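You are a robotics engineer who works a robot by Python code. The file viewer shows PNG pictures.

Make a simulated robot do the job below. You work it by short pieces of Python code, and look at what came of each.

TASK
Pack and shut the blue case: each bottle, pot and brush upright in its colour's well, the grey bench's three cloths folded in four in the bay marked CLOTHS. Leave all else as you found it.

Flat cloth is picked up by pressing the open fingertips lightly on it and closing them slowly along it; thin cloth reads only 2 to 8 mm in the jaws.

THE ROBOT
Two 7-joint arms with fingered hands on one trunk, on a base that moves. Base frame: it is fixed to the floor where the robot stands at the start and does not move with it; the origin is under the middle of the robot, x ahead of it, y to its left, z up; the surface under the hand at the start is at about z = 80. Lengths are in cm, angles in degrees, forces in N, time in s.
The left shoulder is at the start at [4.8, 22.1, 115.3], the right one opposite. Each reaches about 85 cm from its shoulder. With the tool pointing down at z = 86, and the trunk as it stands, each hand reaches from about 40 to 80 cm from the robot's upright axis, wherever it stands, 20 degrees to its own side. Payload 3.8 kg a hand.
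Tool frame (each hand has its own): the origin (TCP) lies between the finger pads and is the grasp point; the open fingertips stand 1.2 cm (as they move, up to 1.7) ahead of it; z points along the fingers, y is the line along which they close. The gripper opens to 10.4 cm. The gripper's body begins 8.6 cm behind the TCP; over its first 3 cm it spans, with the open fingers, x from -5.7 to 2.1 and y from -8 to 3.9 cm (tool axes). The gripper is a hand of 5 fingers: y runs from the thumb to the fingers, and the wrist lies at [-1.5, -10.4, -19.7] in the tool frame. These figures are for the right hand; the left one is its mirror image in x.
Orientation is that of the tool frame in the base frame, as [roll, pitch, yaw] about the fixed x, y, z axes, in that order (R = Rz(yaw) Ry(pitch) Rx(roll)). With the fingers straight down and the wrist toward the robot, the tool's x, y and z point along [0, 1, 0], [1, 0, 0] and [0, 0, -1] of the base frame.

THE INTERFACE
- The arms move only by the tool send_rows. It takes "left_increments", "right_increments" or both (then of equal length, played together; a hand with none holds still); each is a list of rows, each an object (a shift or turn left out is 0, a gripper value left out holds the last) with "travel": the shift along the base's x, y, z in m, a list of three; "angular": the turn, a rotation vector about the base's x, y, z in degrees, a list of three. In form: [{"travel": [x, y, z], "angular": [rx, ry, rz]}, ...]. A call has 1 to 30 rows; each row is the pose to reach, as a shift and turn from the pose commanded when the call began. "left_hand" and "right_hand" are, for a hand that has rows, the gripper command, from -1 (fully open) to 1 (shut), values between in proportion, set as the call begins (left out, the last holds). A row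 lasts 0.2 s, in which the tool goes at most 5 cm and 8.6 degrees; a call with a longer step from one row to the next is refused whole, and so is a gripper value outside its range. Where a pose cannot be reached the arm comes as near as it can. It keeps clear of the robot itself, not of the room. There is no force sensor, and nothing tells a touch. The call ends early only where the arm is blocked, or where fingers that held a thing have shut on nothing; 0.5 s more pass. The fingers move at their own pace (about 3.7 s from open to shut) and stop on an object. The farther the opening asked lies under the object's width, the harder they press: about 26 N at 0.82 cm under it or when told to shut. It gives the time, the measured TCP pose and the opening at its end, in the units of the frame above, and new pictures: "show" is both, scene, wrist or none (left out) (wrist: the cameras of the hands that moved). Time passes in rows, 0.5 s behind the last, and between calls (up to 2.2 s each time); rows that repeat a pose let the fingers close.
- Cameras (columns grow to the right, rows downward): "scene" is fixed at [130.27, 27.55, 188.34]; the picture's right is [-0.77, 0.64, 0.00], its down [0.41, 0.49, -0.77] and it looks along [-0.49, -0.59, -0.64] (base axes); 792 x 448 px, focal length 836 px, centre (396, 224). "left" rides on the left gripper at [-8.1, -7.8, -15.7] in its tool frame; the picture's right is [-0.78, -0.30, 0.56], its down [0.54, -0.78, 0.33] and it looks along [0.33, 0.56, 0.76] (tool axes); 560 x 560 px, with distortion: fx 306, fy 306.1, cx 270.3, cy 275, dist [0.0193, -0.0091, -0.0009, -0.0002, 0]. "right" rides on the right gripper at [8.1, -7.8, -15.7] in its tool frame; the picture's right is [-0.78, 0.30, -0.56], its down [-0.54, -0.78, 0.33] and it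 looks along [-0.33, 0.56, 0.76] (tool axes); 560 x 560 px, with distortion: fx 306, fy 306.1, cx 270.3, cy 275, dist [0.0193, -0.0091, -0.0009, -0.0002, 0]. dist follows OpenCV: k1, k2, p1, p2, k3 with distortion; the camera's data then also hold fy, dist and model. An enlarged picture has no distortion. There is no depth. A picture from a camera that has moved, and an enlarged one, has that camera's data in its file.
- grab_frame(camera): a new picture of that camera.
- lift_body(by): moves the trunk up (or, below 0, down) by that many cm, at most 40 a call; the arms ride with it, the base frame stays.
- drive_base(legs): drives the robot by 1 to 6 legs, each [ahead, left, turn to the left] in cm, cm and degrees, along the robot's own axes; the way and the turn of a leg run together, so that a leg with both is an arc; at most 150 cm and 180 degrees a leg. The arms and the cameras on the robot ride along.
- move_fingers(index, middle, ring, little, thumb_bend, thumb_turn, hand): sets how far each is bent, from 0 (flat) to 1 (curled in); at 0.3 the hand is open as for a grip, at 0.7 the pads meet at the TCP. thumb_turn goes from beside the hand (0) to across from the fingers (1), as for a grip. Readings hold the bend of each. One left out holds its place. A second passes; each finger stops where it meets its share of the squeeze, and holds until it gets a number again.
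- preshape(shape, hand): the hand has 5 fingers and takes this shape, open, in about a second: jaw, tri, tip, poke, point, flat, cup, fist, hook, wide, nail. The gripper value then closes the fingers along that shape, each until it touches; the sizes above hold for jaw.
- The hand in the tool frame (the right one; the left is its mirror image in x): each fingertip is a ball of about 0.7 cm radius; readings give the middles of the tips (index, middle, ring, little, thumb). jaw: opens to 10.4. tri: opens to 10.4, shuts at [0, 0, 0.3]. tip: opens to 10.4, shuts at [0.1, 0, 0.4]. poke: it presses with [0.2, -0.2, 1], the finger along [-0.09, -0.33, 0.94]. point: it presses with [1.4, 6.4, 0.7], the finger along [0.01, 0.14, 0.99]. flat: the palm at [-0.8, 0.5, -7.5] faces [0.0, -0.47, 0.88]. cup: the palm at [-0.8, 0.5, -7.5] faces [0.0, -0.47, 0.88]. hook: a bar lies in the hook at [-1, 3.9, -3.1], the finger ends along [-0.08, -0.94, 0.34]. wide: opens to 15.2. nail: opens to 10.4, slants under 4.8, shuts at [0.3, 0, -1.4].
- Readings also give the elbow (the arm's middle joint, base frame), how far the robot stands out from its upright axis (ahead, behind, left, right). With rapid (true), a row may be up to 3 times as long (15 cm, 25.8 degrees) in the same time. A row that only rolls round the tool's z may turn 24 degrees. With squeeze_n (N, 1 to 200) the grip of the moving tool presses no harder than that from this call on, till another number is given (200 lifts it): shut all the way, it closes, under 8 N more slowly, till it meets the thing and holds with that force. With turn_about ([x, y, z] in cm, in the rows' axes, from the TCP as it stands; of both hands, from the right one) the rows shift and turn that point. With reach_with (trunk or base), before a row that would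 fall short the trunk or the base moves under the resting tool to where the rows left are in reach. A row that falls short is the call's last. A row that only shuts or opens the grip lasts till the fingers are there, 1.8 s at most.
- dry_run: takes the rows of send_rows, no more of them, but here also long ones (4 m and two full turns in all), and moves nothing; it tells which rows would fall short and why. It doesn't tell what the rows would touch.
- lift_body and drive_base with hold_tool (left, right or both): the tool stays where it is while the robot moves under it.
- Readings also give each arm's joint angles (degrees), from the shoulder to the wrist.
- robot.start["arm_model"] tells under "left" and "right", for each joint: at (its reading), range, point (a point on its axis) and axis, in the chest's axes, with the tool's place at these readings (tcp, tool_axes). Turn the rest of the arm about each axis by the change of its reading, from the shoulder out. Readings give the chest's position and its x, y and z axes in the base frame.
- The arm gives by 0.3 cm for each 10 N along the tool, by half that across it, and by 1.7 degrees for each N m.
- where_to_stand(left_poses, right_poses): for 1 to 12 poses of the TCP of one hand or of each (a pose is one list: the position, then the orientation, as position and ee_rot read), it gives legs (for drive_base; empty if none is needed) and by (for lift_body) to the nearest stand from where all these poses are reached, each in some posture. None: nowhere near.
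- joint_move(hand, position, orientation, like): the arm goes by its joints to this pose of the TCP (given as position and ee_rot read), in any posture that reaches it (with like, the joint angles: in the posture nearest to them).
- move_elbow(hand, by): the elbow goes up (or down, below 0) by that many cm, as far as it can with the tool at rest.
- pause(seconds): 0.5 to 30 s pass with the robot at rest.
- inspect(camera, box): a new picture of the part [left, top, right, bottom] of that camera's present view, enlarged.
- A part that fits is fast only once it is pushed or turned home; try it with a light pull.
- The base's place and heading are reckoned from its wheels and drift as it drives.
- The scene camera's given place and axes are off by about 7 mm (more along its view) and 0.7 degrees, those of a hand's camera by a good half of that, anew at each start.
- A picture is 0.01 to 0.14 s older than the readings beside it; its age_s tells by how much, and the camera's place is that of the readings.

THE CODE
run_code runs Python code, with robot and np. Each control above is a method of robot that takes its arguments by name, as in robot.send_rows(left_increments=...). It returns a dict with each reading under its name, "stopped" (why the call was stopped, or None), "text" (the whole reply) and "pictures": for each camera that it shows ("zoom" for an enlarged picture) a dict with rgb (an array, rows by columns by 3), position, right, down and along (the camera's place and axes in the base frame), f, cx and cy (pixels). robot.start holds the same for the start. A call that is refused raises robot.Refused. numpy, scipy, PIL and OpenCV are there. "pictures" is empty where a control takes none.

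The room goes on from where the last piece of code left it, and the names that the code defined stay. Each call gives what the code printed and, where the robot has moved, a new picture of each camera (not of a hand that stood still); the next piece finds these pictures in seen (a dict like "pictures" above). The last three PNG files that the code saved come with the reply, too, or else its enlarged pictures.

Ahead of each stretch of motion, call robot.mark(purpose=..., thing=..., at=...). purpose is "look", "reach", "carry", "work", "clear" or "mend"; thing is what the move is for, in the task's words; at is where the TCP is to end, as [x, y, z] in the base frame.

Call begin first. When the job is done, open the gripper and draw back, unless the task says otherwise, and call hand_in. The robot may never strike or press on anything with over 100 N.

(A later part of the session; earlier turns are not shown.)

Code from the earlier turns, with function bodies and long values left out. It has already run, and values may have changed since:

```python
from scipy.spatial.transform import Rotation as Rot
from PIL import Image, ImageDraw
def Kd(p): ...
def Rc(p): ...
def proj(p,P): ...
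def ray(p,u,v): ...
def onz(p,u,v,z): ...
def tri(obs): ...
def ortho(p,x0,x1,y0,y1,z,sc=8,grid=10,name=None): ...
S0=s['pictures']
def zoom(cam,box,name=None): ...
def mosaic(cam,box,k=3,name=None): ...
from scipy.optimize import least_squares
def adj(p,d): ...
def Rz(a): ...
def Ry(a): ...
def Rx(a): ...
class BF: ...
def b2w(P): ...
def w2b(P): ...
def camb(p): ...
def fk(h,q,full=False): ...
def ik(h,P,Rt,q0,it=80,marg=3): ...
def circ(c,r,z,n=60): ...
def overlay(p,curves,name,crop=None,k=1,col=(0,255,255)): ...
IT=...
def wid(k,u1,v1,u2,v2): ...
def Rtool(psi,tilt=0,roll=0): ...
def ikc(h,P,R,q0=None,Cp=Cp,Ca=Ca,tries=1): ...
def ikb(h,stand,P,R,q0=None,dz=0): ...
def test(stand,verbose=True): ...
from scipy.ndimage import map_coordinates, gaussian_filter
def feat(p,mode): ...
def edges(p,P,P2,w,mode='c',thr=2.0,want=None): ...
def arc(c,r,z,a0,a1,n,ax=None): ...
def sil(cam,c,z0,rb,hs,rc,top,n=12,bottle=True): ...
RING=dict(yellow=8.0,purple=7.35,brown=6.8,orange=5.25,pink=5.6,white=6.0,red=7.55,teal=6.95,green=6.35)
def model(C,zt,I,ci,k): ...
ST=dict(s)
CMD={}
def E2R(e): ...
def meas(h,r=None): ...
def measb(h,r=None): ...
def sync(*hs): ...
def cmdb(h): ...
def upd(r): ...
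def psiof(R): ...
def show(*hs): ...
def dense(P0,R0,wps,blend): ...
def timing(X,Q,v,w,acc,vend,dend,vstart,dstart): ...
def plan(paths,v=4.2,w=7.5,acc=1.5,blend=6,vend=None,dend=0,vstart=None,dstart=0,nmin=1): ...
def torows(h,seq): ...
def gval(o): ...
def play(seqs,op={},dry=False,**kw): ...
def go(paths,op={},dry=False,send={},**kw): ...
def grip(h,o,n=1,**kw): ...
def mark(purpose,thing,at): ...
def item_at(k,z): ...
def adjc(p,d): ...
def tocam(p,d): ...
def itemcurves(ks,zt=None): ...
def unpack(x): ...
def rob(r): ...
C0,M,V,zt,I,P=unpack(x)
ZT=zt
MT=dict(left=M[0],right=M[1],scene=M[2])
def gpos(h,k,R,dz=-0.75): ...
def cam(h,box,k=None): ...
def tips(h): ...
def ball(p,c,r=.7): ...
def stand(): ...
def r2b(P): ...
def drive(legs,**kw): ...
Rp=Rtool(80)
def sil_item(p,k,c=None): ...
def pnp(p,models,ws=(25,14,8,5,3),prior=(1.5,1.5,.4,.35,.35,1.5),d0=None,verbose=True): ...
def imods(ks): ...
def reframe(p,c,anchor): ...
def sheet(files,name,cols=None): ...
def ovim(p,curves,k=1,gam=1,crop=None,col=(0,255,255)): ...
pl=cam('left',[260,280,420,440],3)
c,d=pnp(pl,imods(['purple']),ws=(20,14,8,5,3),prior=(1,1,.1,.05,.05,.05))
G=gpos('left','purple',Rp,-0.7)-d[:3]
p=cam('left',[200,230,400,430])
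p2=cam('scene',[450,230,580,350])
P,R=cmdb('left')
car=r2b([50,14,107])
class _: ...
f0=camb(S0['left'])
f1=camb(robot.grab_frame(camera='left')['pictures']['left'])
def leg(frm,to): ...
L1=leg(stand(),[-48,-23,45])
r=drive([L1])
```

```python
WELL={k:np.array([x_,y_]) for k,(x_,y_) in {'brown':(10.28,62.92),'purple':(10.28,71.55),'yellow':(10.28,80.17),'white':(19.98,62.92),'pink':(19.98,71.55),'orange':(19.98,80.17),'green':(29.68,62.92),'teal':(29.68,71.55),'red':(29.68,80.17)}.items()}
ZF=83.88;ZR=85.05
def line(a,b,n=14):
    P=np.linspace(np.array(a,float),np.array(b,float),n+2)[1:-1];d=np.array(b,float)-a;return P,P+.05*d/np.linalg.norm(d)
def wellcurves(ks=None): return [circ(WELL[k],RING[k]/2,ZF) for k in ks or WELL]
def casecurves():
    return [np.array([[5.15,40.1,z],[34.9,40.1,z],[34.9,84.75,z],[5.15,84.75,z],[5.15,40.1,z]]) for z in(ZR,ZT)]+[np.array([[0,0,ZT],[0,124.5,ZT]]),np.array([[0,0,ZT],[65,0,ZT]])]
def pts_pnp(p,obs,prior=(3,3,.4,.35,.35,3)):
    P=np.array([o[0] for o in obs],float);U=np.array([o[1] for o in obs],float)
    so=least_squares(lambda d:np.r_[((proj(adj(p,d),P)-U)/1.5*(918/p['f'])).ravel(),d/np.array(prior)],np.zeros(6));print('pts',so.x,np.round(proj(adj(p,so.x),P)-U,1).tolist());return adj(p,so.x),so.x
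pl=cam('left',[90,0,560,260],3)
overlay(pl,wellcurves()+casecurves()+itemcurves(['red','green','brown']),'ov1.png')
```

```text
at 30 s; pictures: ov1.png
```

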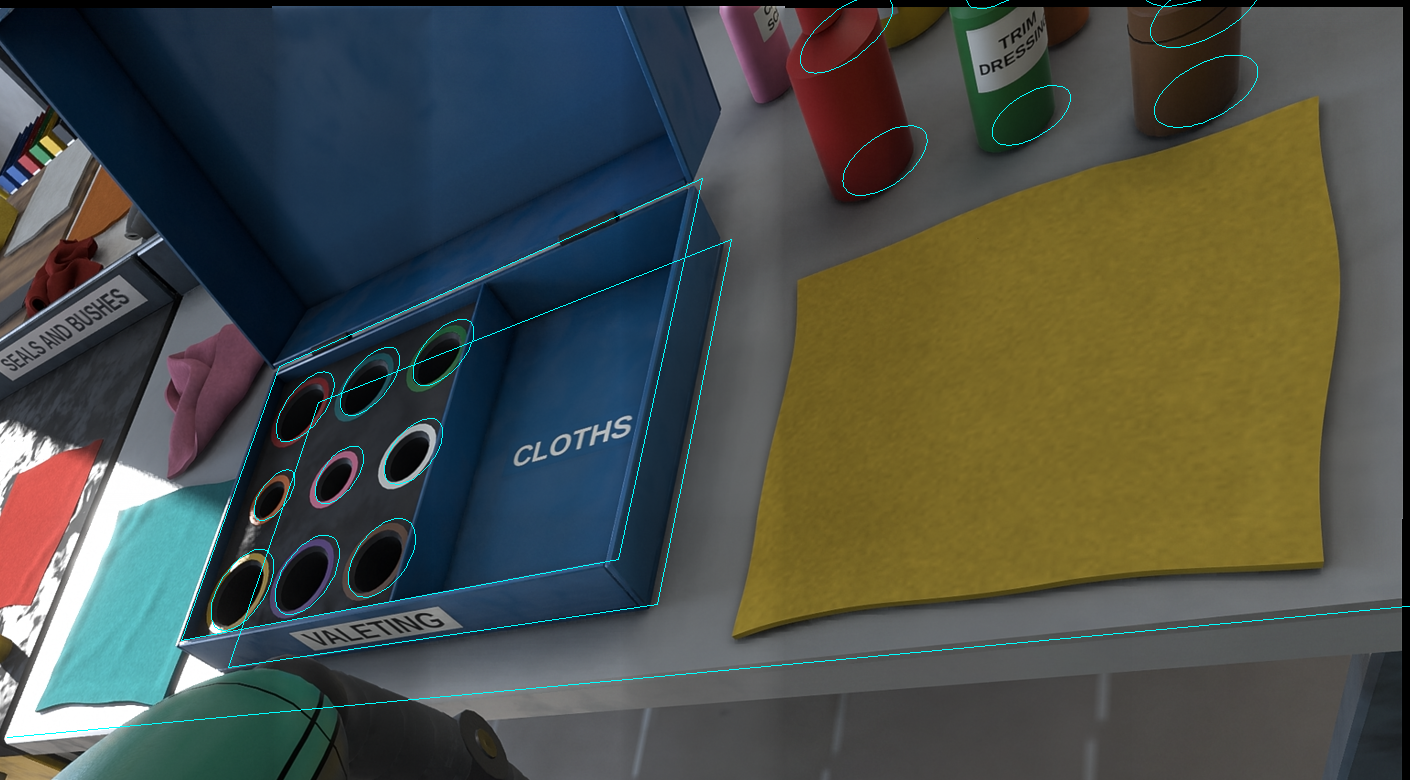

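```python
W3=lambda k:np.r_[WELL[k],ZF]
c,d=pts_pnp(pl,[(W3('white'),(407,457)),(W3('pink'),(334,480)),(W3('orange'),(269,500)),(W3('brown'),(376,561)),(W3('yellow'),(237,594)),([5.15,40.1,ZT],(647,607)),([34.9,40.1,ZR],(694,183)),([28.29,33.52,80.4],(798,280)),([28.5,7.4,80.45],(1317,97))])
print('ycloth near corners',onz(c,733,635,80.45),onz(c,1323,562,80.45),onz(c,1323,569,80.04), 'edge',onz(c,1400,598,ZT),onz(c,10,738,ZT))
reframe(pl,c,[20,50,82]);sync()
L2=leg(stand(),[-30.5,40,45]);print(stand(),L2)
mark('carry','white bottle and purple pot',[27,43,107])
r=drive([L2])
pl=cam('left',[200,0,560,330],3);pr=cam('right',[0,0,330,330],3)
sheet([ovim(pl,wellcurves()+casecurves(),k=.7),ovim(pr,wellcurves()+casecurves(),k=.7)],'ov1.png')
```

```text
pts [-0.13 -0.52  0.14 -0.05 -0.05 -0.24] [[0.0, -1.3], [-0.3, -1.0], [0.4, -0.6], [-0.6, 0.3], [0.3, -1.0], [1.7, 0.3], [-1.6, 2.1], [-1.1, 2.2], [0.7, -1.4]]
ycloth near corners [ 2.12 33.7  80.45] [ 2.18  7.63 80.45] [ 2.1   7.6  80.04] edge [ 0.37  5.31 80.04] [  0.35 123.34  80.04]
reframe: anchor off by [-0.07  0.75 -0.15] turn 0.24
[-47.88 -23.11  45.11] [56.9, 32.3, -0.1]
stand [-31.28  39.71  44.71] [100.77, 36.1, -65.7] [56.0, 35.0, 52.0, 58.0]
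at 35 s; pictures: scene, right, left, ov1.png
```

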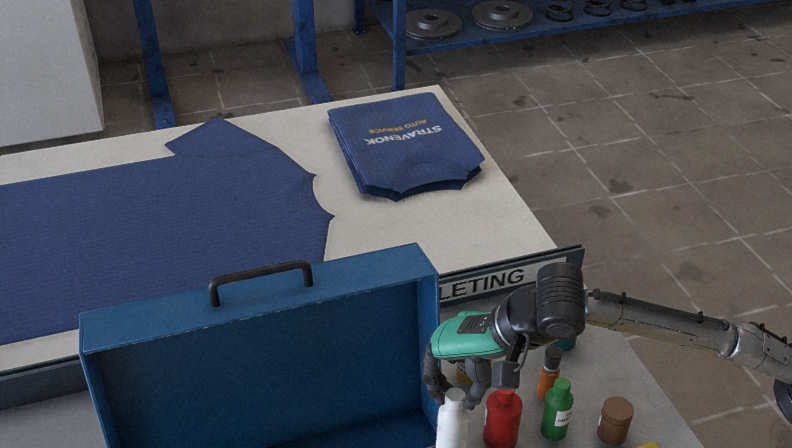

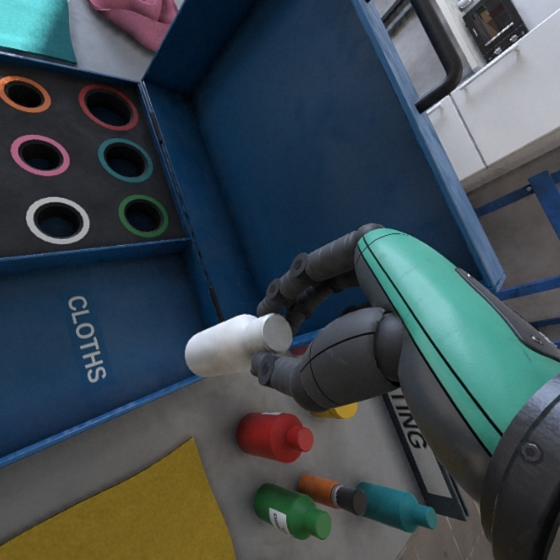

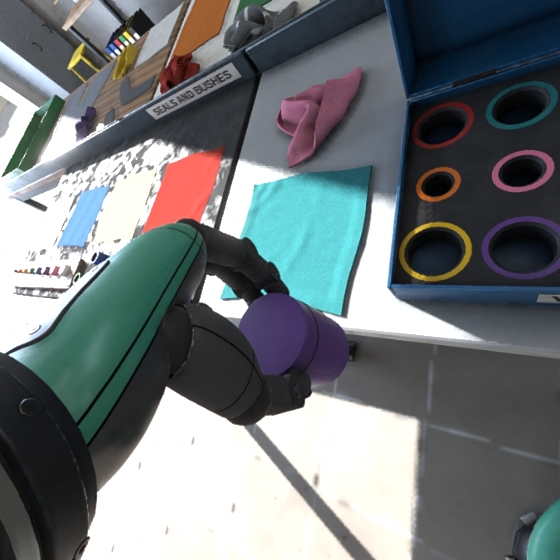

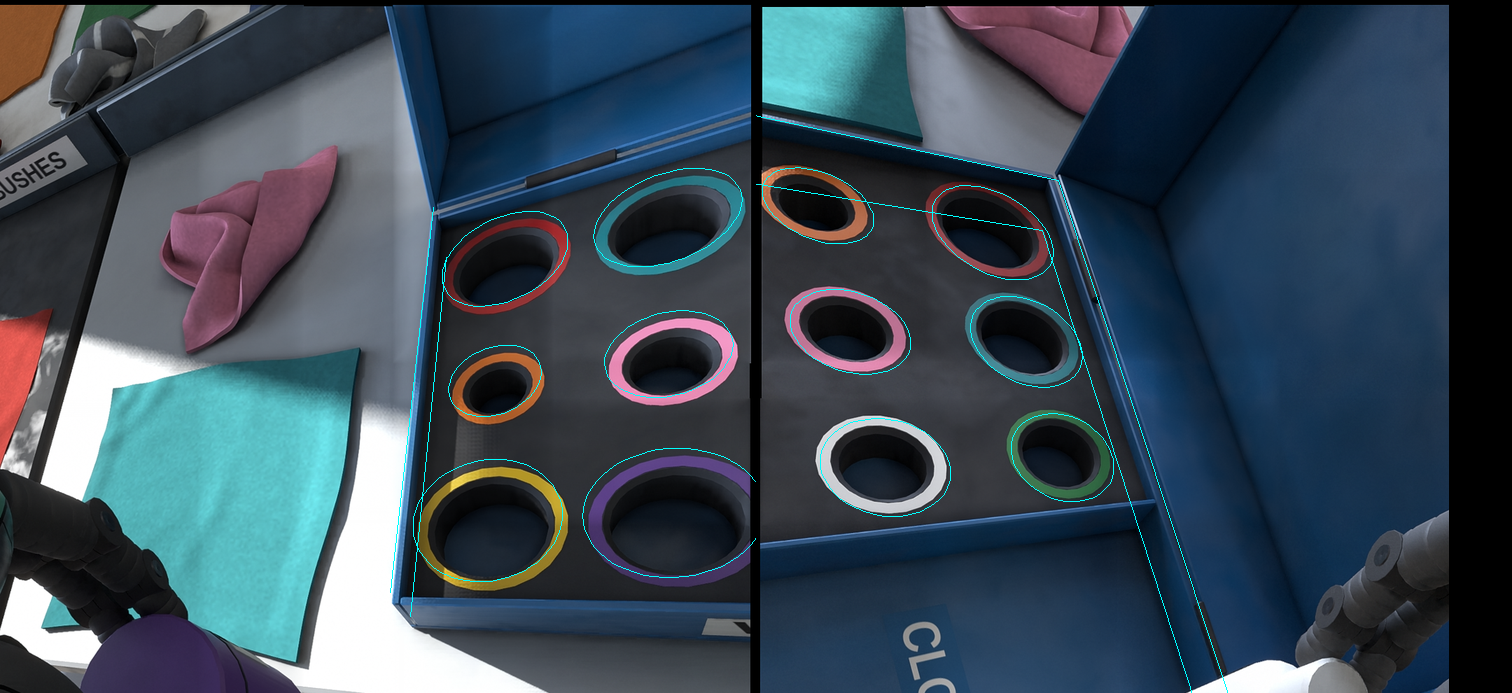

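```python
_edges0=edges
def edges(p,P,P2,w,mode='c',thr=2.0):
    if mode in('c','i'): return _edges0(p,P,P2,w,mode,thr)
    sg=1 if mode=='+' else -1
    uv=proj(p,P);t=proj(p,P2)-uv;t/=np.linalg.norm(t,axis=1,keepdims=True)+1e-9
    n=np.stack([-t[:,1],t[:,0]],1);ss=np.arange(-w-1,w+1.01,.5)   # outward for a ccw circle seen from above
    F=feat(p,'i').max(2);H,W=F.shape
    ok=np.isfinite(uv).all(1)&np.isfinite(n).all(1);uv=np.nan_to_num(uv);n=np.nan_to_num(n);t=np.nan_to_num(t)
    ok&=(uv[:,0]>w+12)&(uv[:,0]<W-w-12)&(uv[:,1]>w+12)&(uv[:,1]<H-w-12)
    V=sum(map_coordinates(F,[(Q:=uv[:,None]+ss[None,:,None]*n[:,None]+o*t[:,None])[...,1],Q[...,0]],order=1,mode='nearest') for o in(-1,0,1))/3
    G=sg*(V[:,2:]-V[:,:-2]);sm=ss[1:-1]
    i=np.clip(G.argmax(1),1,len(sm)-2);r=np.arange(len(i));a,b,c=G[r,i-1],G[r,i],G[r,i+1]
    ok&=(b>=a)&(b>=c)&(b>thr);d=sm[i]+.25*(a-c)/np.minimum(a-2*b+c,-1e-6)
    return uv+np.clip(d,-w,w)[:,None]*n,n,ok
RW=0.6
def wmods(ks):
    out=[]
    for k in ks: out+=[((lambda c,k=k:arc(WELL[k],RING[k]/2,ZF,0,6.1,28)),'-'),((lambda c,k=k:arc(WELL[k],RING[k]/2-RW,ZF,0,6.1,28)),'+')]
    return out
kl=['red','teal','orange','pink','yellow','purple'];kr=['red','teal','green','orange','pink','white']
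cl,dl=pnp(pl,wmods(kl),ws=(16,10,6,4,3));cr,dr=pnp(pr,wmods(kr),ws=(12,8,6,4,3))
for nm,c,ks in(('L',cl,kl),('R',cr,kr),('L0',C0[0],list(WELL))):
    for k in ks:
        o=[]
        for f,m in wmods([k]):
            e,n,ok=edges(c,*f(c),4,m);Q=np.array([onz(c,*u,ZF)[:2] for u in e[ok]])
            if len(Q)<8: continue
            so=least_squares(lambda v:np.linalg.norm(Q-v[:2],axis=1)-v[2],[*WELL[k],3],loss='soft_l1',f_scale=.03);o.append(np.r_[so.x[:2]-WELL[k],2*so.x[2]])
        print(nm,k,o)
```

```text
pnp [ 0.32  0.38  0.09 -0.02 -0.14 -0.43] n 326 med px 0.39 inl 0.99
pnp [ 0.11 -0.2   0.21 -0.1   0.14 -0.41] n 329 med px 0.34 inl 0.98
L red [array([0. , 0. , 7.6]), array([-0.  ,  0.  ,  6.34])]
L teal [array([-0.01,  0.  ,  7.  ]), array([-0.  ,  0.  ,  5.74])]
L orange [array([-0.  , -0.  ,  5.21]), array([-0.  , -0.  ,  3.95])]
L pink [array([-0.01, -0.01,  5.61]), array([-0.01, -0.01,  4.36])]
L yellow [array([ 0., -0.,  8.]), array([-0.  , -0.01,  6.75])]
L purple [array([ 0.  , -0.01,  7.39]), array([-0.  , -0.02,  6.16])]
R red [array([-0. ,  0. ,  7.6]), array([-0.  ,  0.01,  6.34])]
R teal [array([-0.  , -0.  ,  6.99]), array([0.  , 0.01, 5.72])]
R green [array([-0. ,  0. ,  6.4]), array([-0.  , -0.01,  5.16])]
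R orange [array([0.01, 0.01, 5.21]), array([0.01, 0.01, 3.95])]
R pink [array([0.01, 0.  , 5.61]), array([ 0.  , -0.01,  4.36])]
R white [array([0.  , 0.  , 6.01]), array([ 0.  , -0.  ,  4.76])]
L0 brown [array([-0.11,  0.11,  6.83]), array([-0.11,  0.12,  5.54])]
L0 purple [array([-0.15,  0.17,  7.42]), array([-0.15,  0.17,  6.11])]
L0 yellow [array([-0.2 ,  0.21,  8.05]), array([-0.2 ,  0.2 ,  6.71])]
L0 white [array([-0.11,  0.17,  6.03]), array([-0.11,  0.17,  4.72])]
L0 pink [array([-0.15,  0.19,  5.63]), array([-0.15,  0.19,  4.32])]
L0 orange [array([-0.19,  0.23,  5.24]), array([-0.19,  0.24,  3.91])]
L0 green [array([-0.12,  0.18,  6.43]), array([-0.11,  0.2 ,  5.13])]
L0 teal [array([-0.15,  0.22,  7.02]), array([-0.15,  0.22,  5.72])]
L0 red [array([-0.2 ,  0.27,  7.63]), array([-0.19,  0.26,  6.33])]
at 35 s; pictures: none, as the robot has not moved
```

```python
RING=dict(yellow=8.0,purple=7.4,brown=6.8,orange=5.2,pink=5.6,white=6.0,red=7.6,teal=7.0,green=6.4);RW=0.625
for k in IT: IT[k]['db']=RING[k]-2.2
for k in('red','green','teal','white','pink'): IT[k]['dc']=2.6
for k in('yellow','purple','brown'): IT[k]['dc']=IT[k]['db']+.12
HOFF={'left':-dl[:3]*0,'right':np.zeros(3)}
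def axisR(t): return Rot.from_rotvec(np.radians([t[0],t[1],0])).as_matrix()
def sil_pose(p,k,top,A):
    """outline of item k whose top centre is at top, A its orientation"""
    d=IT[k];B=top-A[:,2]*d['h'];P,P2=sil((p['position']-B)@A,np.zeros(2),0,d['db']/2,d['hs'],d['dc']/2,d['h'],n=16)
    return P@A.T+B,P2@A.T+B
def pose_curves(k,top,A):
    d=IT[k];B=top-A[:,2]*d['h'];return [circ([0,0],r,z)@A.T+B for r,z in((d['dc']/2,d['h']),(d['db']/2,0),(d['db']/2,d['hs']))]
def inhand(h,k,dz=.75,p=None,ws=(22,14,8,5,3),mode=None,x0=None):
    P,R=measb(h);p=p or cam(h,[150,260,330,420] if h=='right' else [210,260,390,420],3)
    t0=P+R@np.array([0,-.15,-dz]);x=np.zeros(5) if x0 is None else np.array(x0,float)
    pose=lambda x:(t0+x[:3],axisR(x[3:])@R@np.diag([1,-1,-1.]))
    for w in ws:
        e,n,ok=edges(p,*sil_pose(p,k,*pose(x)),w,mode or('i' if k=='white' else 'c'));sc=max(1,w/4)
        x=least_squares(lambda x:np.r_[.7*rob(((proj(p,sil_pose(p,k,*pose(x))[0])-e)*n).sum(1)[ok]/sc/1.3),x/np.array([.15,.15,.15,4,4])],x,max_nfev=20).x
    top,A=pose(x);B=top-A[:,2]*IT[k]['h']
    rr=abs(((proj(p,sil_pose(p,k,top,A)[0])-e)*n).sum(1))[ok]
    print(f'inhand {k}: top(tool)',(top-P)@R,'base(tool)',(B-P)@R,'tilt',round(np.degrees(np.arccos(min(1,-A[:,2]@R[:,2]))),1),'n',ok.sum(),'med',round(np.median(rr),2))
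    IH[h]=dict(k=k,top=(top-P)@R,base=(B-P)@R,im=ovim(p,pose_curves(k,top,A),gam=.75))
    return IH[h]
IH={}
a=inhand('right','white');b=inhand('left','purple',.7)
sheet([a['im'],b['im']],'ov1.png')
```

```text
inhand white: top(tool) [ 0.28 -0.09 -0.56] base(tool) [ 0.59 -0.1   9.9 ] tilt 1.7 n 63 med 0.2
inhand purple: top(tool) [ 0.1  -0.06 -0.91] base(tool) [-0.04 -0.3   5.34] tilt 2.6 n 37 med 1.04
at 35 s; pictures: ov1.png
```

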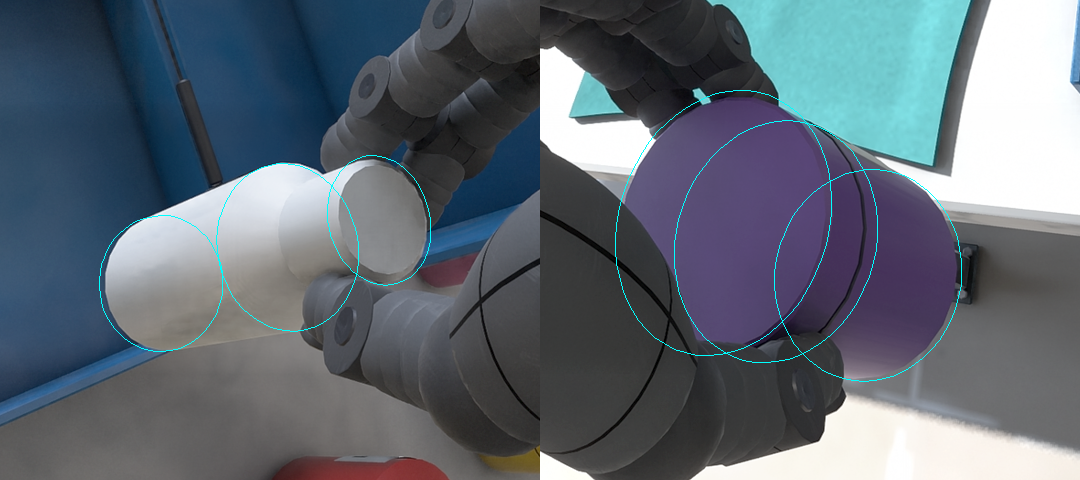

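```python
reframe(pr,cr,[20,71,ZF]);
ZS=ZT+0.35
def upright(h,psi):
    """tool orientation that makes the held item vertical"""
    R=Rtool(psi);a=IH[h]['base']-IH[h]['top'];a=R@a/np.linalg.norm(a);v=np.cross(a,[0,0,-1.])
    return Rot.from_rotvec(v).as_matrix()@R
def over(h,R,z): return np.r_[WELL[IH[h]['k']],z]-R@IH[h]['base']
def look_well(h,ks,**kw):
    p=cam(h,[0,60,330,540] if h=='right' else [215,60,560,540],3)
    c,d=pnp(p,wmods(ks),ws=(20,14,9,6,4,3),prior=(1,1,.4,.35,.35,.5))
    k=IH[h]['k'];x0=None
    inhand(h,k,p=p,**kw)
    P,R=measb(h);B=P+R@IH[h]['base'];Rr=Rc(c).T@Rc(p);Bt=c['position']+Rr@(B-p['position'])
    ax=Rr@R@(IH[h]['top']-IH[h]['base']);ax/=np.linalg.norm(ax)
    print('base true',Bt,'well',WELL[k],'off',Bt[:2]-WELL[k],'lean',np.degrees(ax[:2]))
    I=ovim(c,wellcurves(ks),gam=.7);D=ImageDraw.Draw(I)
    for cv in pose_curves(k,P+R@IH[h]['top'],(lambda a:Rot.from_rotvec(np.cross([0,0,1.],a)).as_matrix())(Rr.T@ax)): D.line([tuple(u) for u in proj(p,cv)],fill=(255,255,0))
    cx=proj(p,B)[0];I.crop((int(cx[0]-330),int(cx[1]-330),int(cx[0]+330),int(cx[1]+270))).save('ov1.png')
    return Bt-B
IH['left'].update(top=np.array([.05,-.1,-.9]),base=np.array([0,-.2,5.35]))
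Rp=Rtool(50);A=over('left',Rp,ZF+2.2)-[.2,.5,0]
mark('carry','purple pot',over('left',Rp,ZS))
go({'left':[(A+[0,0,7],Rp),(A,)]},vend=1.5,dend=1);show('left')
off=look_well('left',['purple','brown','white','pink','green','teal'],dz=.85)
```

```text
reframe: anchor off by [-0.21  0.31 -0.15] turn 0.41
t=37.5 left b=[10.17 71.29 91.38] psi=49.9 z=[-0.  0. -1.] err=[ 0.1   0.01 -0.05] open=4.1 q=[95.7, 13.6, -94.8, 95.7, -129.7, 84.7, -88.9] elbow=[-25.32  81.87 114.2 ]
pnp [ 0.15  0.4  -0.02 -0.15  0.03 -0.12] n 288 med px 0.34 inl 0.99
inhand purple: top(tool) [ 0.05 -0.08 -0.89] base(tool) [ 0.   -0.27  5.37] tilt 1.8 n 46 med 0.56
base true [10.15 71.45 85.97] well [10.28 71.55] off [-0.13 -0.1 ] lean [0.87 1.65]
at 37 s; pictures: scene, left, ov1.png
```

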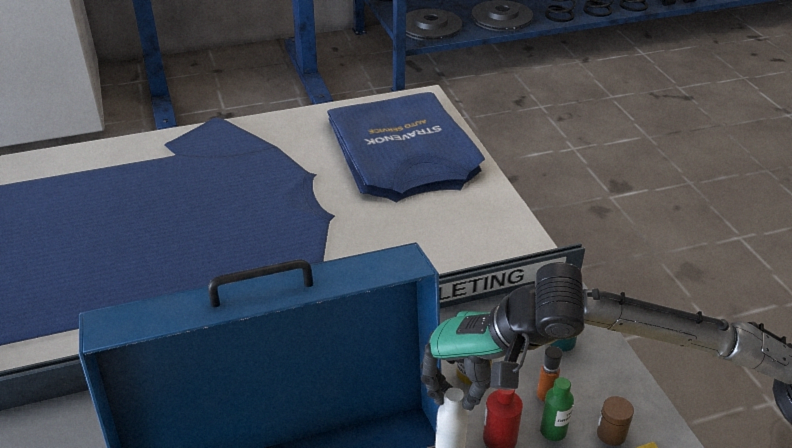

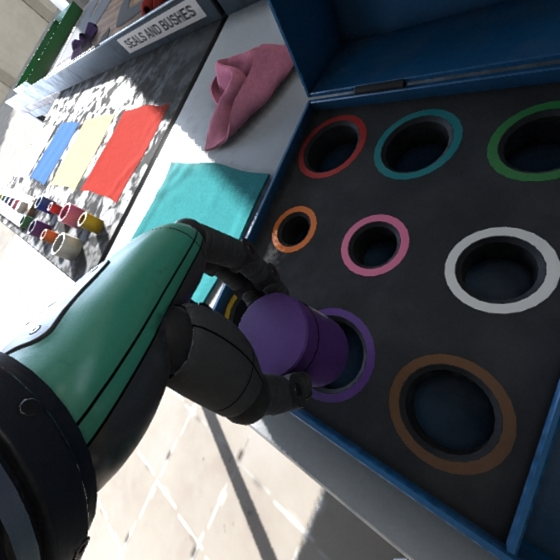

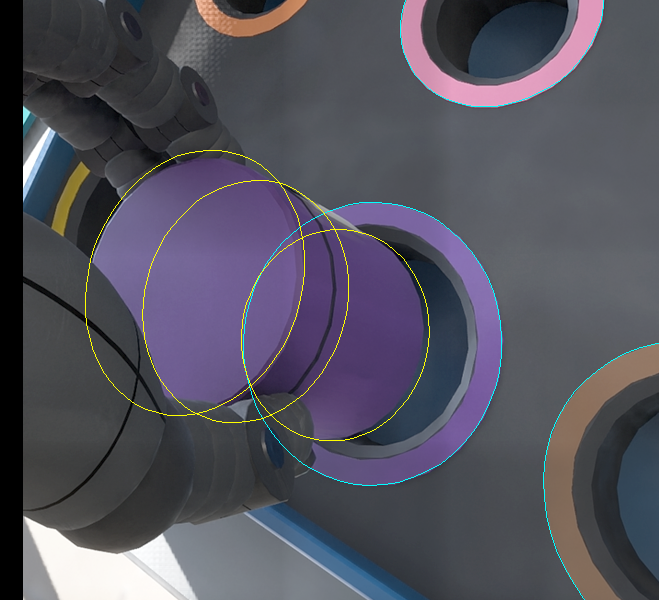

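```python
def insert(h,psi,off,zs=None):
    R=upright(h,psi);zs=ZS if zs is None else zs
    mark('carry',NAME[IH[h]['k']],over(h,R,zs)-off)
    go({h:[(over(h,R,ZF+.8)-off,R),(over(h,R,zs)-off,)]},v=.7,blend=.6);show(h)
    print(ST[h+'_fingertips'])
NAME=dict(red='red bottle',green='green bottle',teal='teal bottle',white='white bottle',pink='pink bottle',orange='orange brush',yellow='yellow pot',purple='purple pot',brown='brown pot')
insert('left',50,off)
off2=look_well('left',['brown','white','pink','green','teal'],dz=.85)
```

```text
t=39.7 left b=[10.24 71.33 86.16] psi=49.9 z=[ 0.02  0.03 -1.  ] err=[ 0.06 -0.05  0.35] open=4.1 q=[91.7, 12.4, -99.8, 94.0, -136.1, 81.0, -85.0] elbow=[-25.04  81.35 111.9 ]
[[-0.71, 2.73, 0.42], [0.93, 2.69, 0.34], [2.46, -0.36, -6.59], [3.75, -0.59, -7.1], [0.09, -3.35, 0.31]]
pnp [ 0.11  0.38 -0.03 -0.14  0.02 -0.13] n 232 med px 0.37 inl 0.97
inhand purple: top(tool) [ 0.06 -0.14 -1.04] base(tool) [-0.08 -0.3   5.21] tilt 1.9 n 33 med 0.83
base true [10.32 71.54 80.88] well [10.28 71.55] off [ 0.04 -0.01] lean [-0.94  0.32]
at 40 s; pictures: scene, left, ov1.png
```

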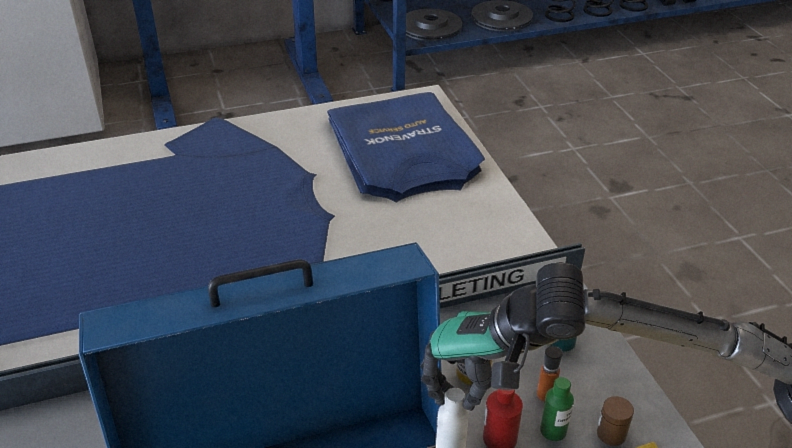

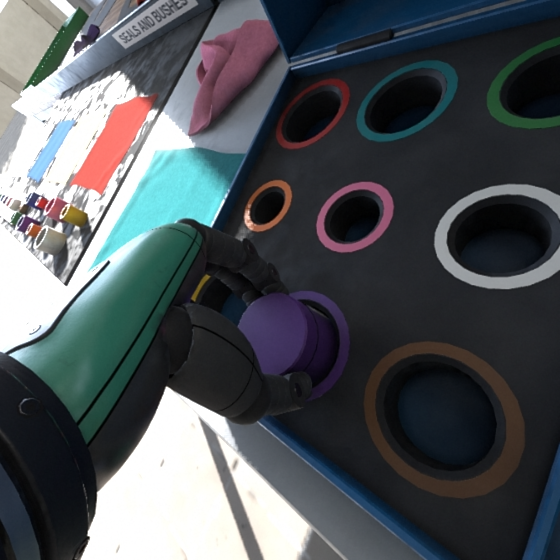

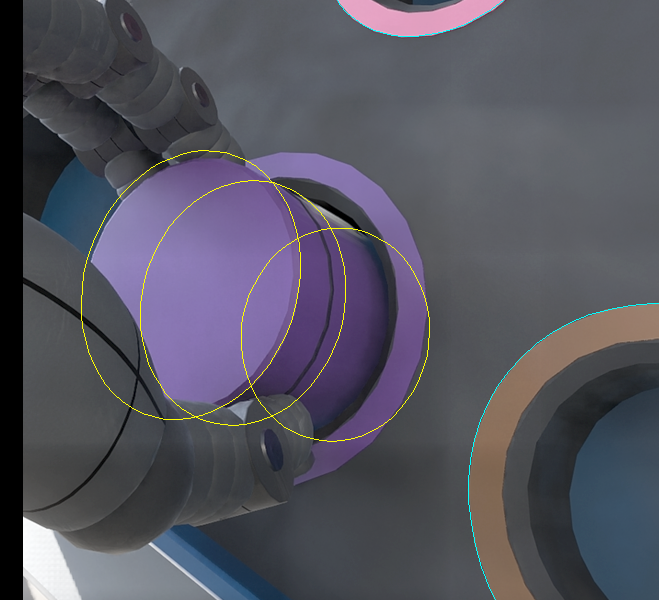

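```python
p=cam('left',[350,325,540,515]);c=adj(p,[0.11,0.38,-0.03,-0.14,0.02,-0.13])
c,d=pnp(c,wmods(['brown']),ws=(6,4),prior=(.1,.1,.05,.1,.1,.1))
ovim(c,[circ(WELL['brown'],2.48,z) for z in(83.3,80.4)]+[circ(WELL['brown'],2.48,80.8)[::1]],k=1.6,gam=.45).save('ov1.png')
```

```text
pnp [ 0.    0.   -0.02 -0.01  0.   -0.  ] n 56 med px 0.58 inl 0.93
at 40 s; pictures: ov1.png
```

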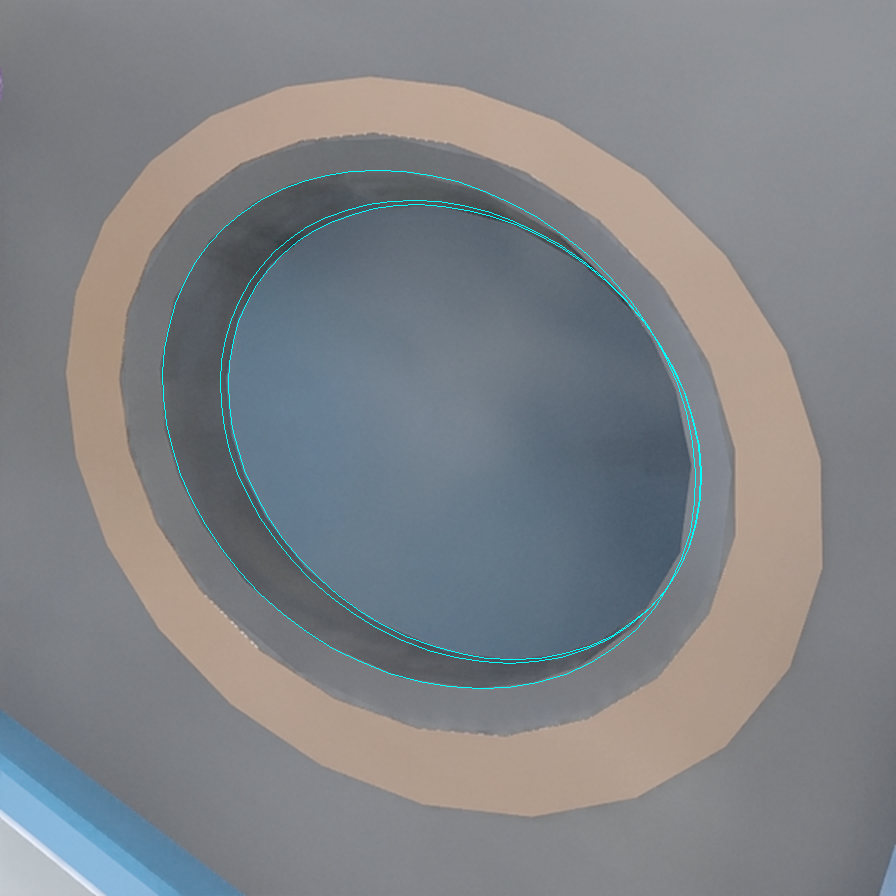

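```python
ZS=80.5
P,R=cmdb('left');LOBS=np.array([-1,99,100.])
mark('clear','purple pot',LOBS)
play({'left':[(P+[0,0,.3],R)]*2},{'left':6.6});print(ST['left_opening'])
Rr_=upright('right',45);A=over('right',Rr_,ZF+2.2)
mark('carry','white bottle',over('right',Rr_,ZS))
P,R=cmdb('left');Pr=cmdb('right')[0]
go({'left':[(P+[0,0,9],),(LOBS,Rtool(8))],'right':[(A+[1,-3,8],Rr_),(A,)]},vstart=1.5,dstart=1.5,vend=1.5,dend=1,nmin=13);show()
off=look_well('right',['purple','brown','white','pink','orange','yellow','teal','red'],dz=.6)
```

```text
4.9
t=43.8 left b=[ 0.29 95.79 99.39] psi=13.1 z=[ 0.01  0.   -1.  ] err=[-3.46 -0.12 -0.61] open=6.84 q=[100.8, 49.7, -88.4, 87.2, -92.7, 56.9, -172.6] elbow=[-42.43  88.01 116.69]
t=43.8 right b=[20.42 62.27 97.65] psi=45.0 z=[ 0.02 -0.02 -1.  ] err=[-0.53  0.01  1.66] open=1.22 q=[91.4, 61.0, -79.5, 117.0, 58.1, -75.9, 57.0] elbow=[ 16.53  21.55 114.09]
pnp [ 0.2   0.16  0.16 -0.26  0.   -0.08] n 374 med px 0.21 inl 1.0
inhand white: top(tool) [ 0.24 -0.05 -0.51] base(tool) [ 0.82 -0.15  9.94] tilt 3.2 n 64 med 0.24
base true [20.13 62.57 87.85] well [19.98 62.92] off [ 0.15 -0.35] lean [ 1.48 -0.47]
at 44 s; pictures: scene, right, left, ov1.png
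```

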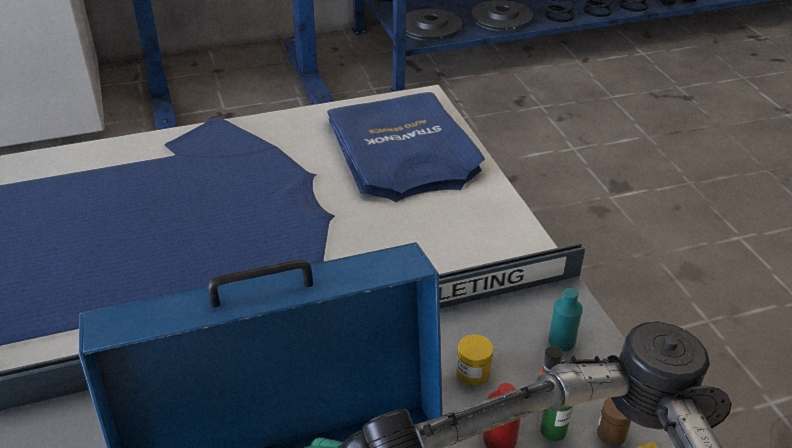

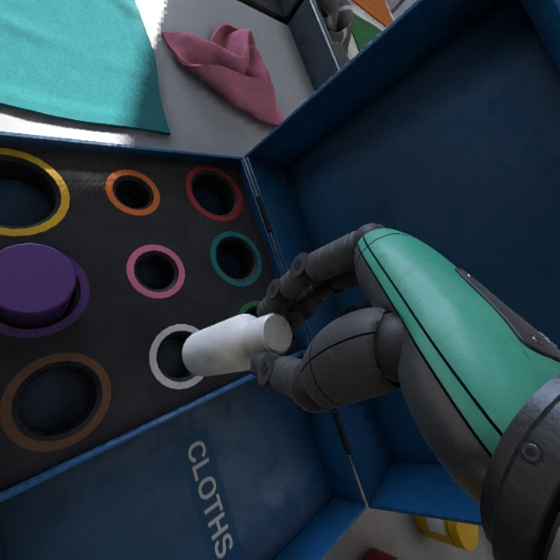

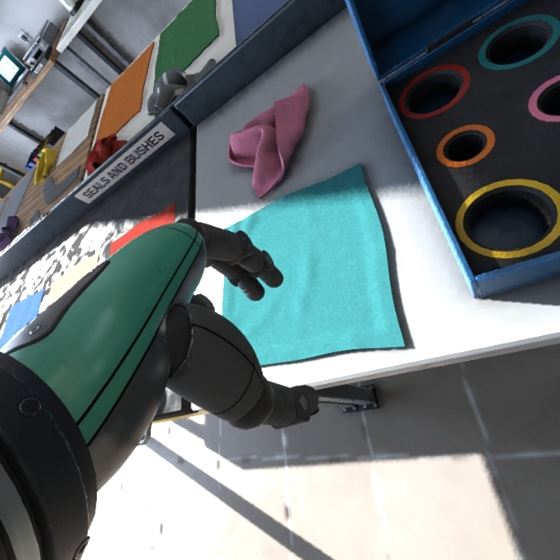

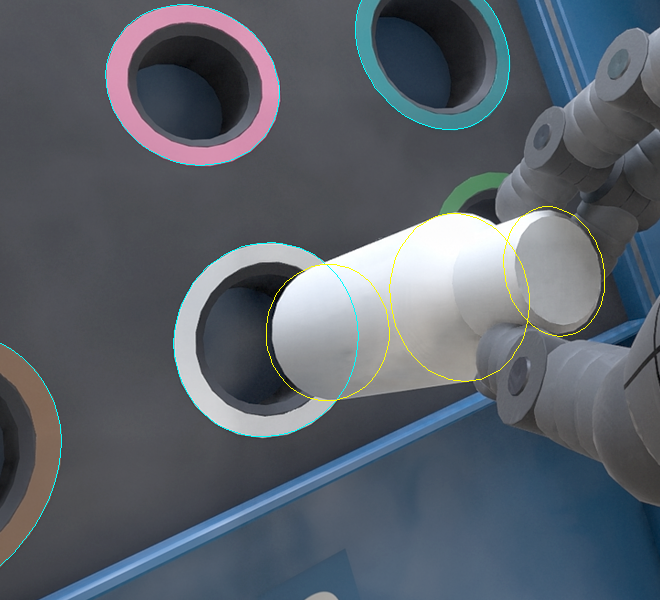

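```python
print(ST['text'][:500]); print([l for l in ST['text'].split('\n') if 'short' in l or 'row' in l])
sync()
_play0=play
def play(seqs,op={},dry=False,check=True,**kw):
    N=len(next(iter(seqs.values())))
    if dry: return _play0(seqs,op,True)
    if check:
        st=max(1,int(np.ceil(N/29)));t=robot.dry_run(**{h+'_increments':torows(h,q[::-1][::st][::-1]) for h,q in seqs.items()})['text']
        if 'every row is in reach' not in t: raise RuntimeError('not moved: '+t[:900])
    nch=int(np.ceil(N/30));sz=int(np.ceil(N/nch))
    for i in range(0,N,sz):
        a={h+'_increments':torows(h,q[i:i+sz]) for h,q in seqs.items()}
        if i==0: a.update({h+'_hand':gval(o) for h,o in op.items()})
        r=upd(robot.send_rows(**a,**kw))
        odd=[l for l in r['text'].split('\n') if l.split(':')[0] not in r and 'joints allow' not in l]
        if odd: print('NOTE',odd)
        for h,q in seqs.items():
            P,R=q[i:i+sz][-1];CMD[h]=(b2w(P),Rz(BF.a)@R)
        if r['stopped'] or any('short' in l for l in odd) or max(np.linalg.norm(meas(h)[0]-CMD[h][0]) for h in seqs)>1.6:
            show(*seqs);sync(*seqs);raise RuntimeError('call ended early or off target')
    return r
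def insert(h,psi,off,zs=None):
    R=upright(h,psi);zs=ZS if zs is None else zs
    mark('carry',NAME[IH[h]['k']],over(h,R,zs)-off)
    go({h:[(over(h,R,ZF+.8)-off,R),(over(h,R,zs)-off,)]},v=1.2,vend=.7,dend=4.5,blend=.6);show(h)
    print(ST[h+'_fingertips'])
insert('right',45,off)
off2=look_well('right',['brown','pink','orange','yellow','teal','red'],dz=.55)
```

```text
time_s: 43.8
left_position: [142.61, -12.74, 99.39]
left_ee_rot: [179.6, 0.0, -6.9]
left_opening: 6.84
left_shape: tri
left_bend: [0.44, 0.45, 0.95, 0.96, 0.44, 0.99]
left_fingertips: [[-0.8, 4.1, 0.42], [0.85, 3.97, 0.36], [2.56, -0.66, -5.6], [3.73, -0.8, -6.13], [0.0, -4.13, 0.3]]
left_joint angles: [100.8, 49.7, -88.4, 87.2, -92.7, 56.9, -172.6]
left_elbow: [149.91, 30.07, 116.69]
left hand out of reach, approached as far as the arm can: row 11 (row 11: joint 7 at its end (1 is at the should
['left hand out of reach, approached as far as the arm can: row 11 (row 11: joint 7 at its end (1 is at the shoulder); short by 0.8 cm and 1.0 degrees)']
t=46.2 right b=[20.06 62.79 90.5 ] psi=45.0 z=[ 0.05 -0.03 -1.  ] err=[ 0.03 -0.06  0.19] open=1.29 q=[83.8, 59.3, -83.5, 116.4, 47.1, -70.9, 61.8] elbow=[ 16.4   22.16 111.61]
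[[0.94, 1.36, 0.45], [-0.8, 1.02, 0.45], [-2.52, -0.44, -6.49], [-3.66, -0.59, -7.14], [0.01, -1.84, 0.31]]
pnp [ 0.21  0.13  0.13 -0.27 -0.02 -0.15] n 304 med px 0.21 inl 1.0
inhand white: top(tool) [ 0.2  -0.06 -0.51] base(tool) [ 0.82 -0.18  9.94] tilt 3.5 n 50 med 0.19
base true [20.04 62.95 80.67] well [19.98 62.92] off [0.06 0.03] lean [ 0.21 -0.06]
at 46 s; pictures: scene, right, ov1.png
```

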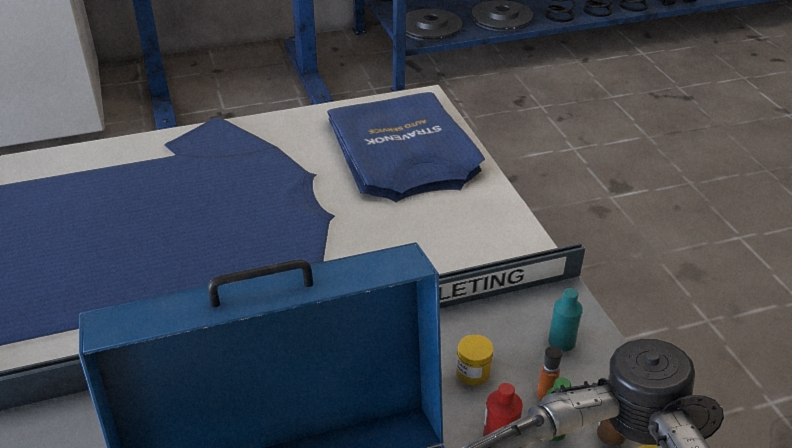

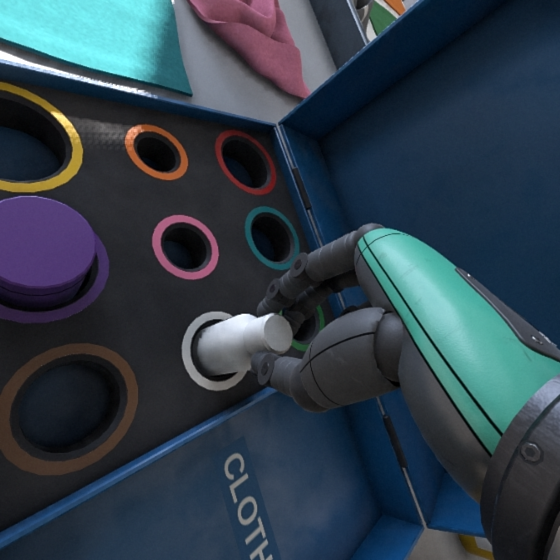

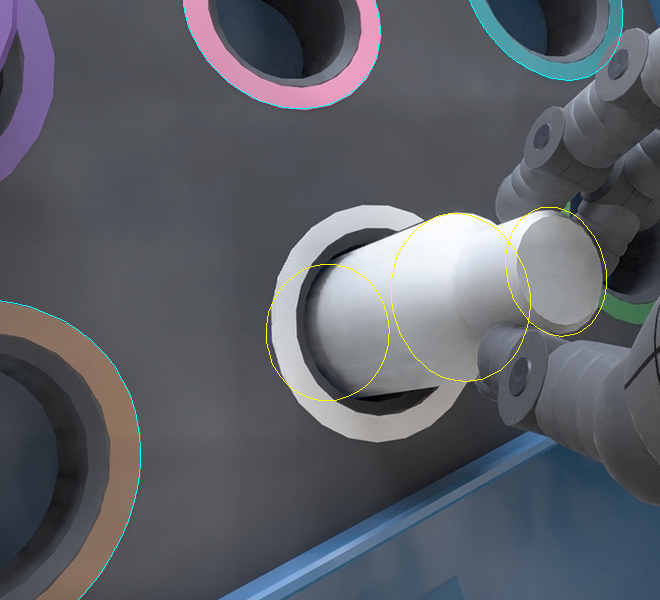

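```python
PLACED={'purple','white'}
def hand_spheres(h,o):
    y=o/2+.7
    S=[(.85,y,.4,.75),(-.95,y,.4,.75),(0,-y,.3,.85),(.9,y+1.2,-1.5,1),(-1.1,y+1.2,-1.5,1),(.9,y*.6+3,-4,1.1),(-1.1,y*.6+3,-4,1.1),(.9,4,-8,1.3),(-1.2,4,-8,1.3),(-3,3.5,-8,1.3),(-4.6,3,-8,1.2),(-3,2.8,-3.8,1.1),(-4.5,2.3,-4.5,1.1),(-2.5,0,-4,1),
       (0,-y-1,-2,1.2),(0,-y*.5-2.7,-6,1.7),(0,-4.5,-10,2),(0,1,-11,2.4),(-3.4,1,-11,2.4),(-.5,-3,-14,2.8),(-2.8,-3,-14,2.8),(-1.5,-7,-16.5,3.8),(-1.5,-10.4,-19.7,4.5),(-1.5,-14.3,-23.6,5.5),(8.3,-8.2,-16.3,2.8)]
    S=np.array(S,float)
    if h=='left': S[:,0]*=-1
    return S
def sdbox(Q,lo,hi):
    c=(np.array(lo)+hi)/2;q=abs(Q-c)-(np.array(hi)-lo)/2;return np.linalg.norm(np.maximum(q,0),axis=1)+np.minimum(q.max(1),0)
LIDA=10.5
def dists(Q,skip=()):
    o={}
    L=(Q-[34.9,0,85.05])@Ry(LIDA)   # x: into the lid, z: up along it
    o['lid']=np.min([sdbox(L,[0,40,0],[8.6,40.5,30]),sdbox(L,[0,84.3,0],[8.6,84.8,30]),sdbox(L,[0,40,29.5],[8.6,84.8,30]),sdbox(L,[8,40,0],[8.6,84.8,30]),sdbox(L,[0,40,0],[8.6,84.8,.5]),sdbox(L,[3,55.5,30],[5.2,69.5,34])],0)
    o['case']=np.min([sdbox(Q,[5.15,40.1,80],[5.6,84.75,ZR]),sdbox(Q,[34.45,40.1,80],[34.9,84.75,ZR]),sdbox(Q,[5.15,40.1,80],[34.9,40.55,ZR]),sdbox(Q,[5.15,84.3,80],[34.9,84.75,ZR]),sdbox(Q,[5.15,58.2,80],[34.9,58.65,ZR])],0)
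    o['rail']=sdbox(Q,[65.3,0,80],[68,250,87.2])
    for k,d in IT.items():
        if k in skip: continue
        c,z0=(WELL[k],ZS) if k in PLACED else (d['c'],ZT);rr=np.linalg.norm(Q[:,:2]-c,axis=1)
        f=lambda r,z:np.hypot(np.maximum(rr-r,0),np.maximum(Q[:,2]-z,0))
        o[k]=np.minimum(f(d['db']/2,z0+d['hs']+.8),f(d['dc']/2,z0+d['h']))
    return o
def clear(h,seq,o,held=None,skip=(),S=None,lim=2.5):
    S=hand_spheres(h,o) if S is None else S
    if held: 
        d=IT[held];r=d['db']/2;b=IH[h]['base'][2] if IH.get(h,{}).get('k')==held else d['h']-.75
        S=np.vstack([S,[(r*.8*np.cos(a),r*.8*np.sin(a),z,r*.25) for a in np.arange(8)*np.pi/4 for z in(b-r*.25,b-3,b-5)]])
    best={}
    for i,(P,R) in enumerate(seq):
        for k,v in dists(P+S[:,:3]@R.T,set(skip)|{held}).items():
            v=v-S[:,3];j=v.argmin()
            if v[j]<best.get(k,(lim,))[0]: best[k]=(round(float(v[j]),1),i,int(j))
    print('clearance',best);return min([v[0] for v in best.values()]+[9])
GZ=dict(red=-.8,green=-.8,teal=-.8,pink=-.8,yellow=-.6,brown=-.6,orange=-4.6)
def release(h,k,n=4):
    P,R=cmdb(h);o=(IT[k]['db'] if k in('orange','yellow','brown') else IT[k]['dc'])+1.8
    mark('clear',NAME[k],P+[0,0,8]);play({h:[(P+[0,0,.15],R)]*n},{h:o});print('open',ST[h+'_opening']);PLACED.add(k)
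def approach(k,psi,via,prev,run=True):
    R=Rtool(psi);G=gpos('right',k,R,GZ[k]);o=(IT[k]['db'] if k in('orange','yellow','brown') else IT[k]['dc'])+2.6
    P,R0=cmdb('right');zt=ZT+IT[k]['h']+4.5
    wp=[(np.r_[P[:2],via[0][2]],R0)]+[(np.array(v[:3],float),Rtool(v[3])) for v in via]+[(np.r_[G[:2],zt+4],R),(np.r_[G[:2],zt],)]
    sq=plan({'right':wp},vstart=1.8,dstart=1.5)
    m=min(clear('right',sq['right'],o,skip=[prev]),clear('right',[(G+[0,0,z],R) for z in np.arange(0,zt-G[2],1)],o,skip=[k]))
    if m<.3 or not run: print('NOT RUN');return
    mark('reach',NAME[k],G);play(sq,{'right':o});show('right')
    p=cam('right',[60,200,330,500],3);c,d=pnp(p,imods([k]),ws=(28,18,10,6,4,3),prior=(1,1,.1,.05,.05,.05))
    ovim(c,itemcurves([k]),gam=.7,k=.8).save('ov1.png')
    return G-d[:3],R
release('right','white')
G,Rg=approach('brown',15,[(22,50,98,40)],'white')
```

```text
open 4.03
clearance {}
clearance {}
t=51.4 right b=[31.96 12.69 91.07] psi=15.1 z=[ 0. -0. -1.] err=[-0.07 -0.01  0.06] open=7.3 q=[91.2, 132.8, -95.3, 112.7, 82.0, -42.6, 13.2] elbow=[ -8.33  -1.96 117.1 ]
pnp [ 0.15  0.11  0.03 -0.   -0.01  0.  ] n 45 med px 1.42 inl 0.58
at 51 s; pictures: scene, right, ov1.png
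```

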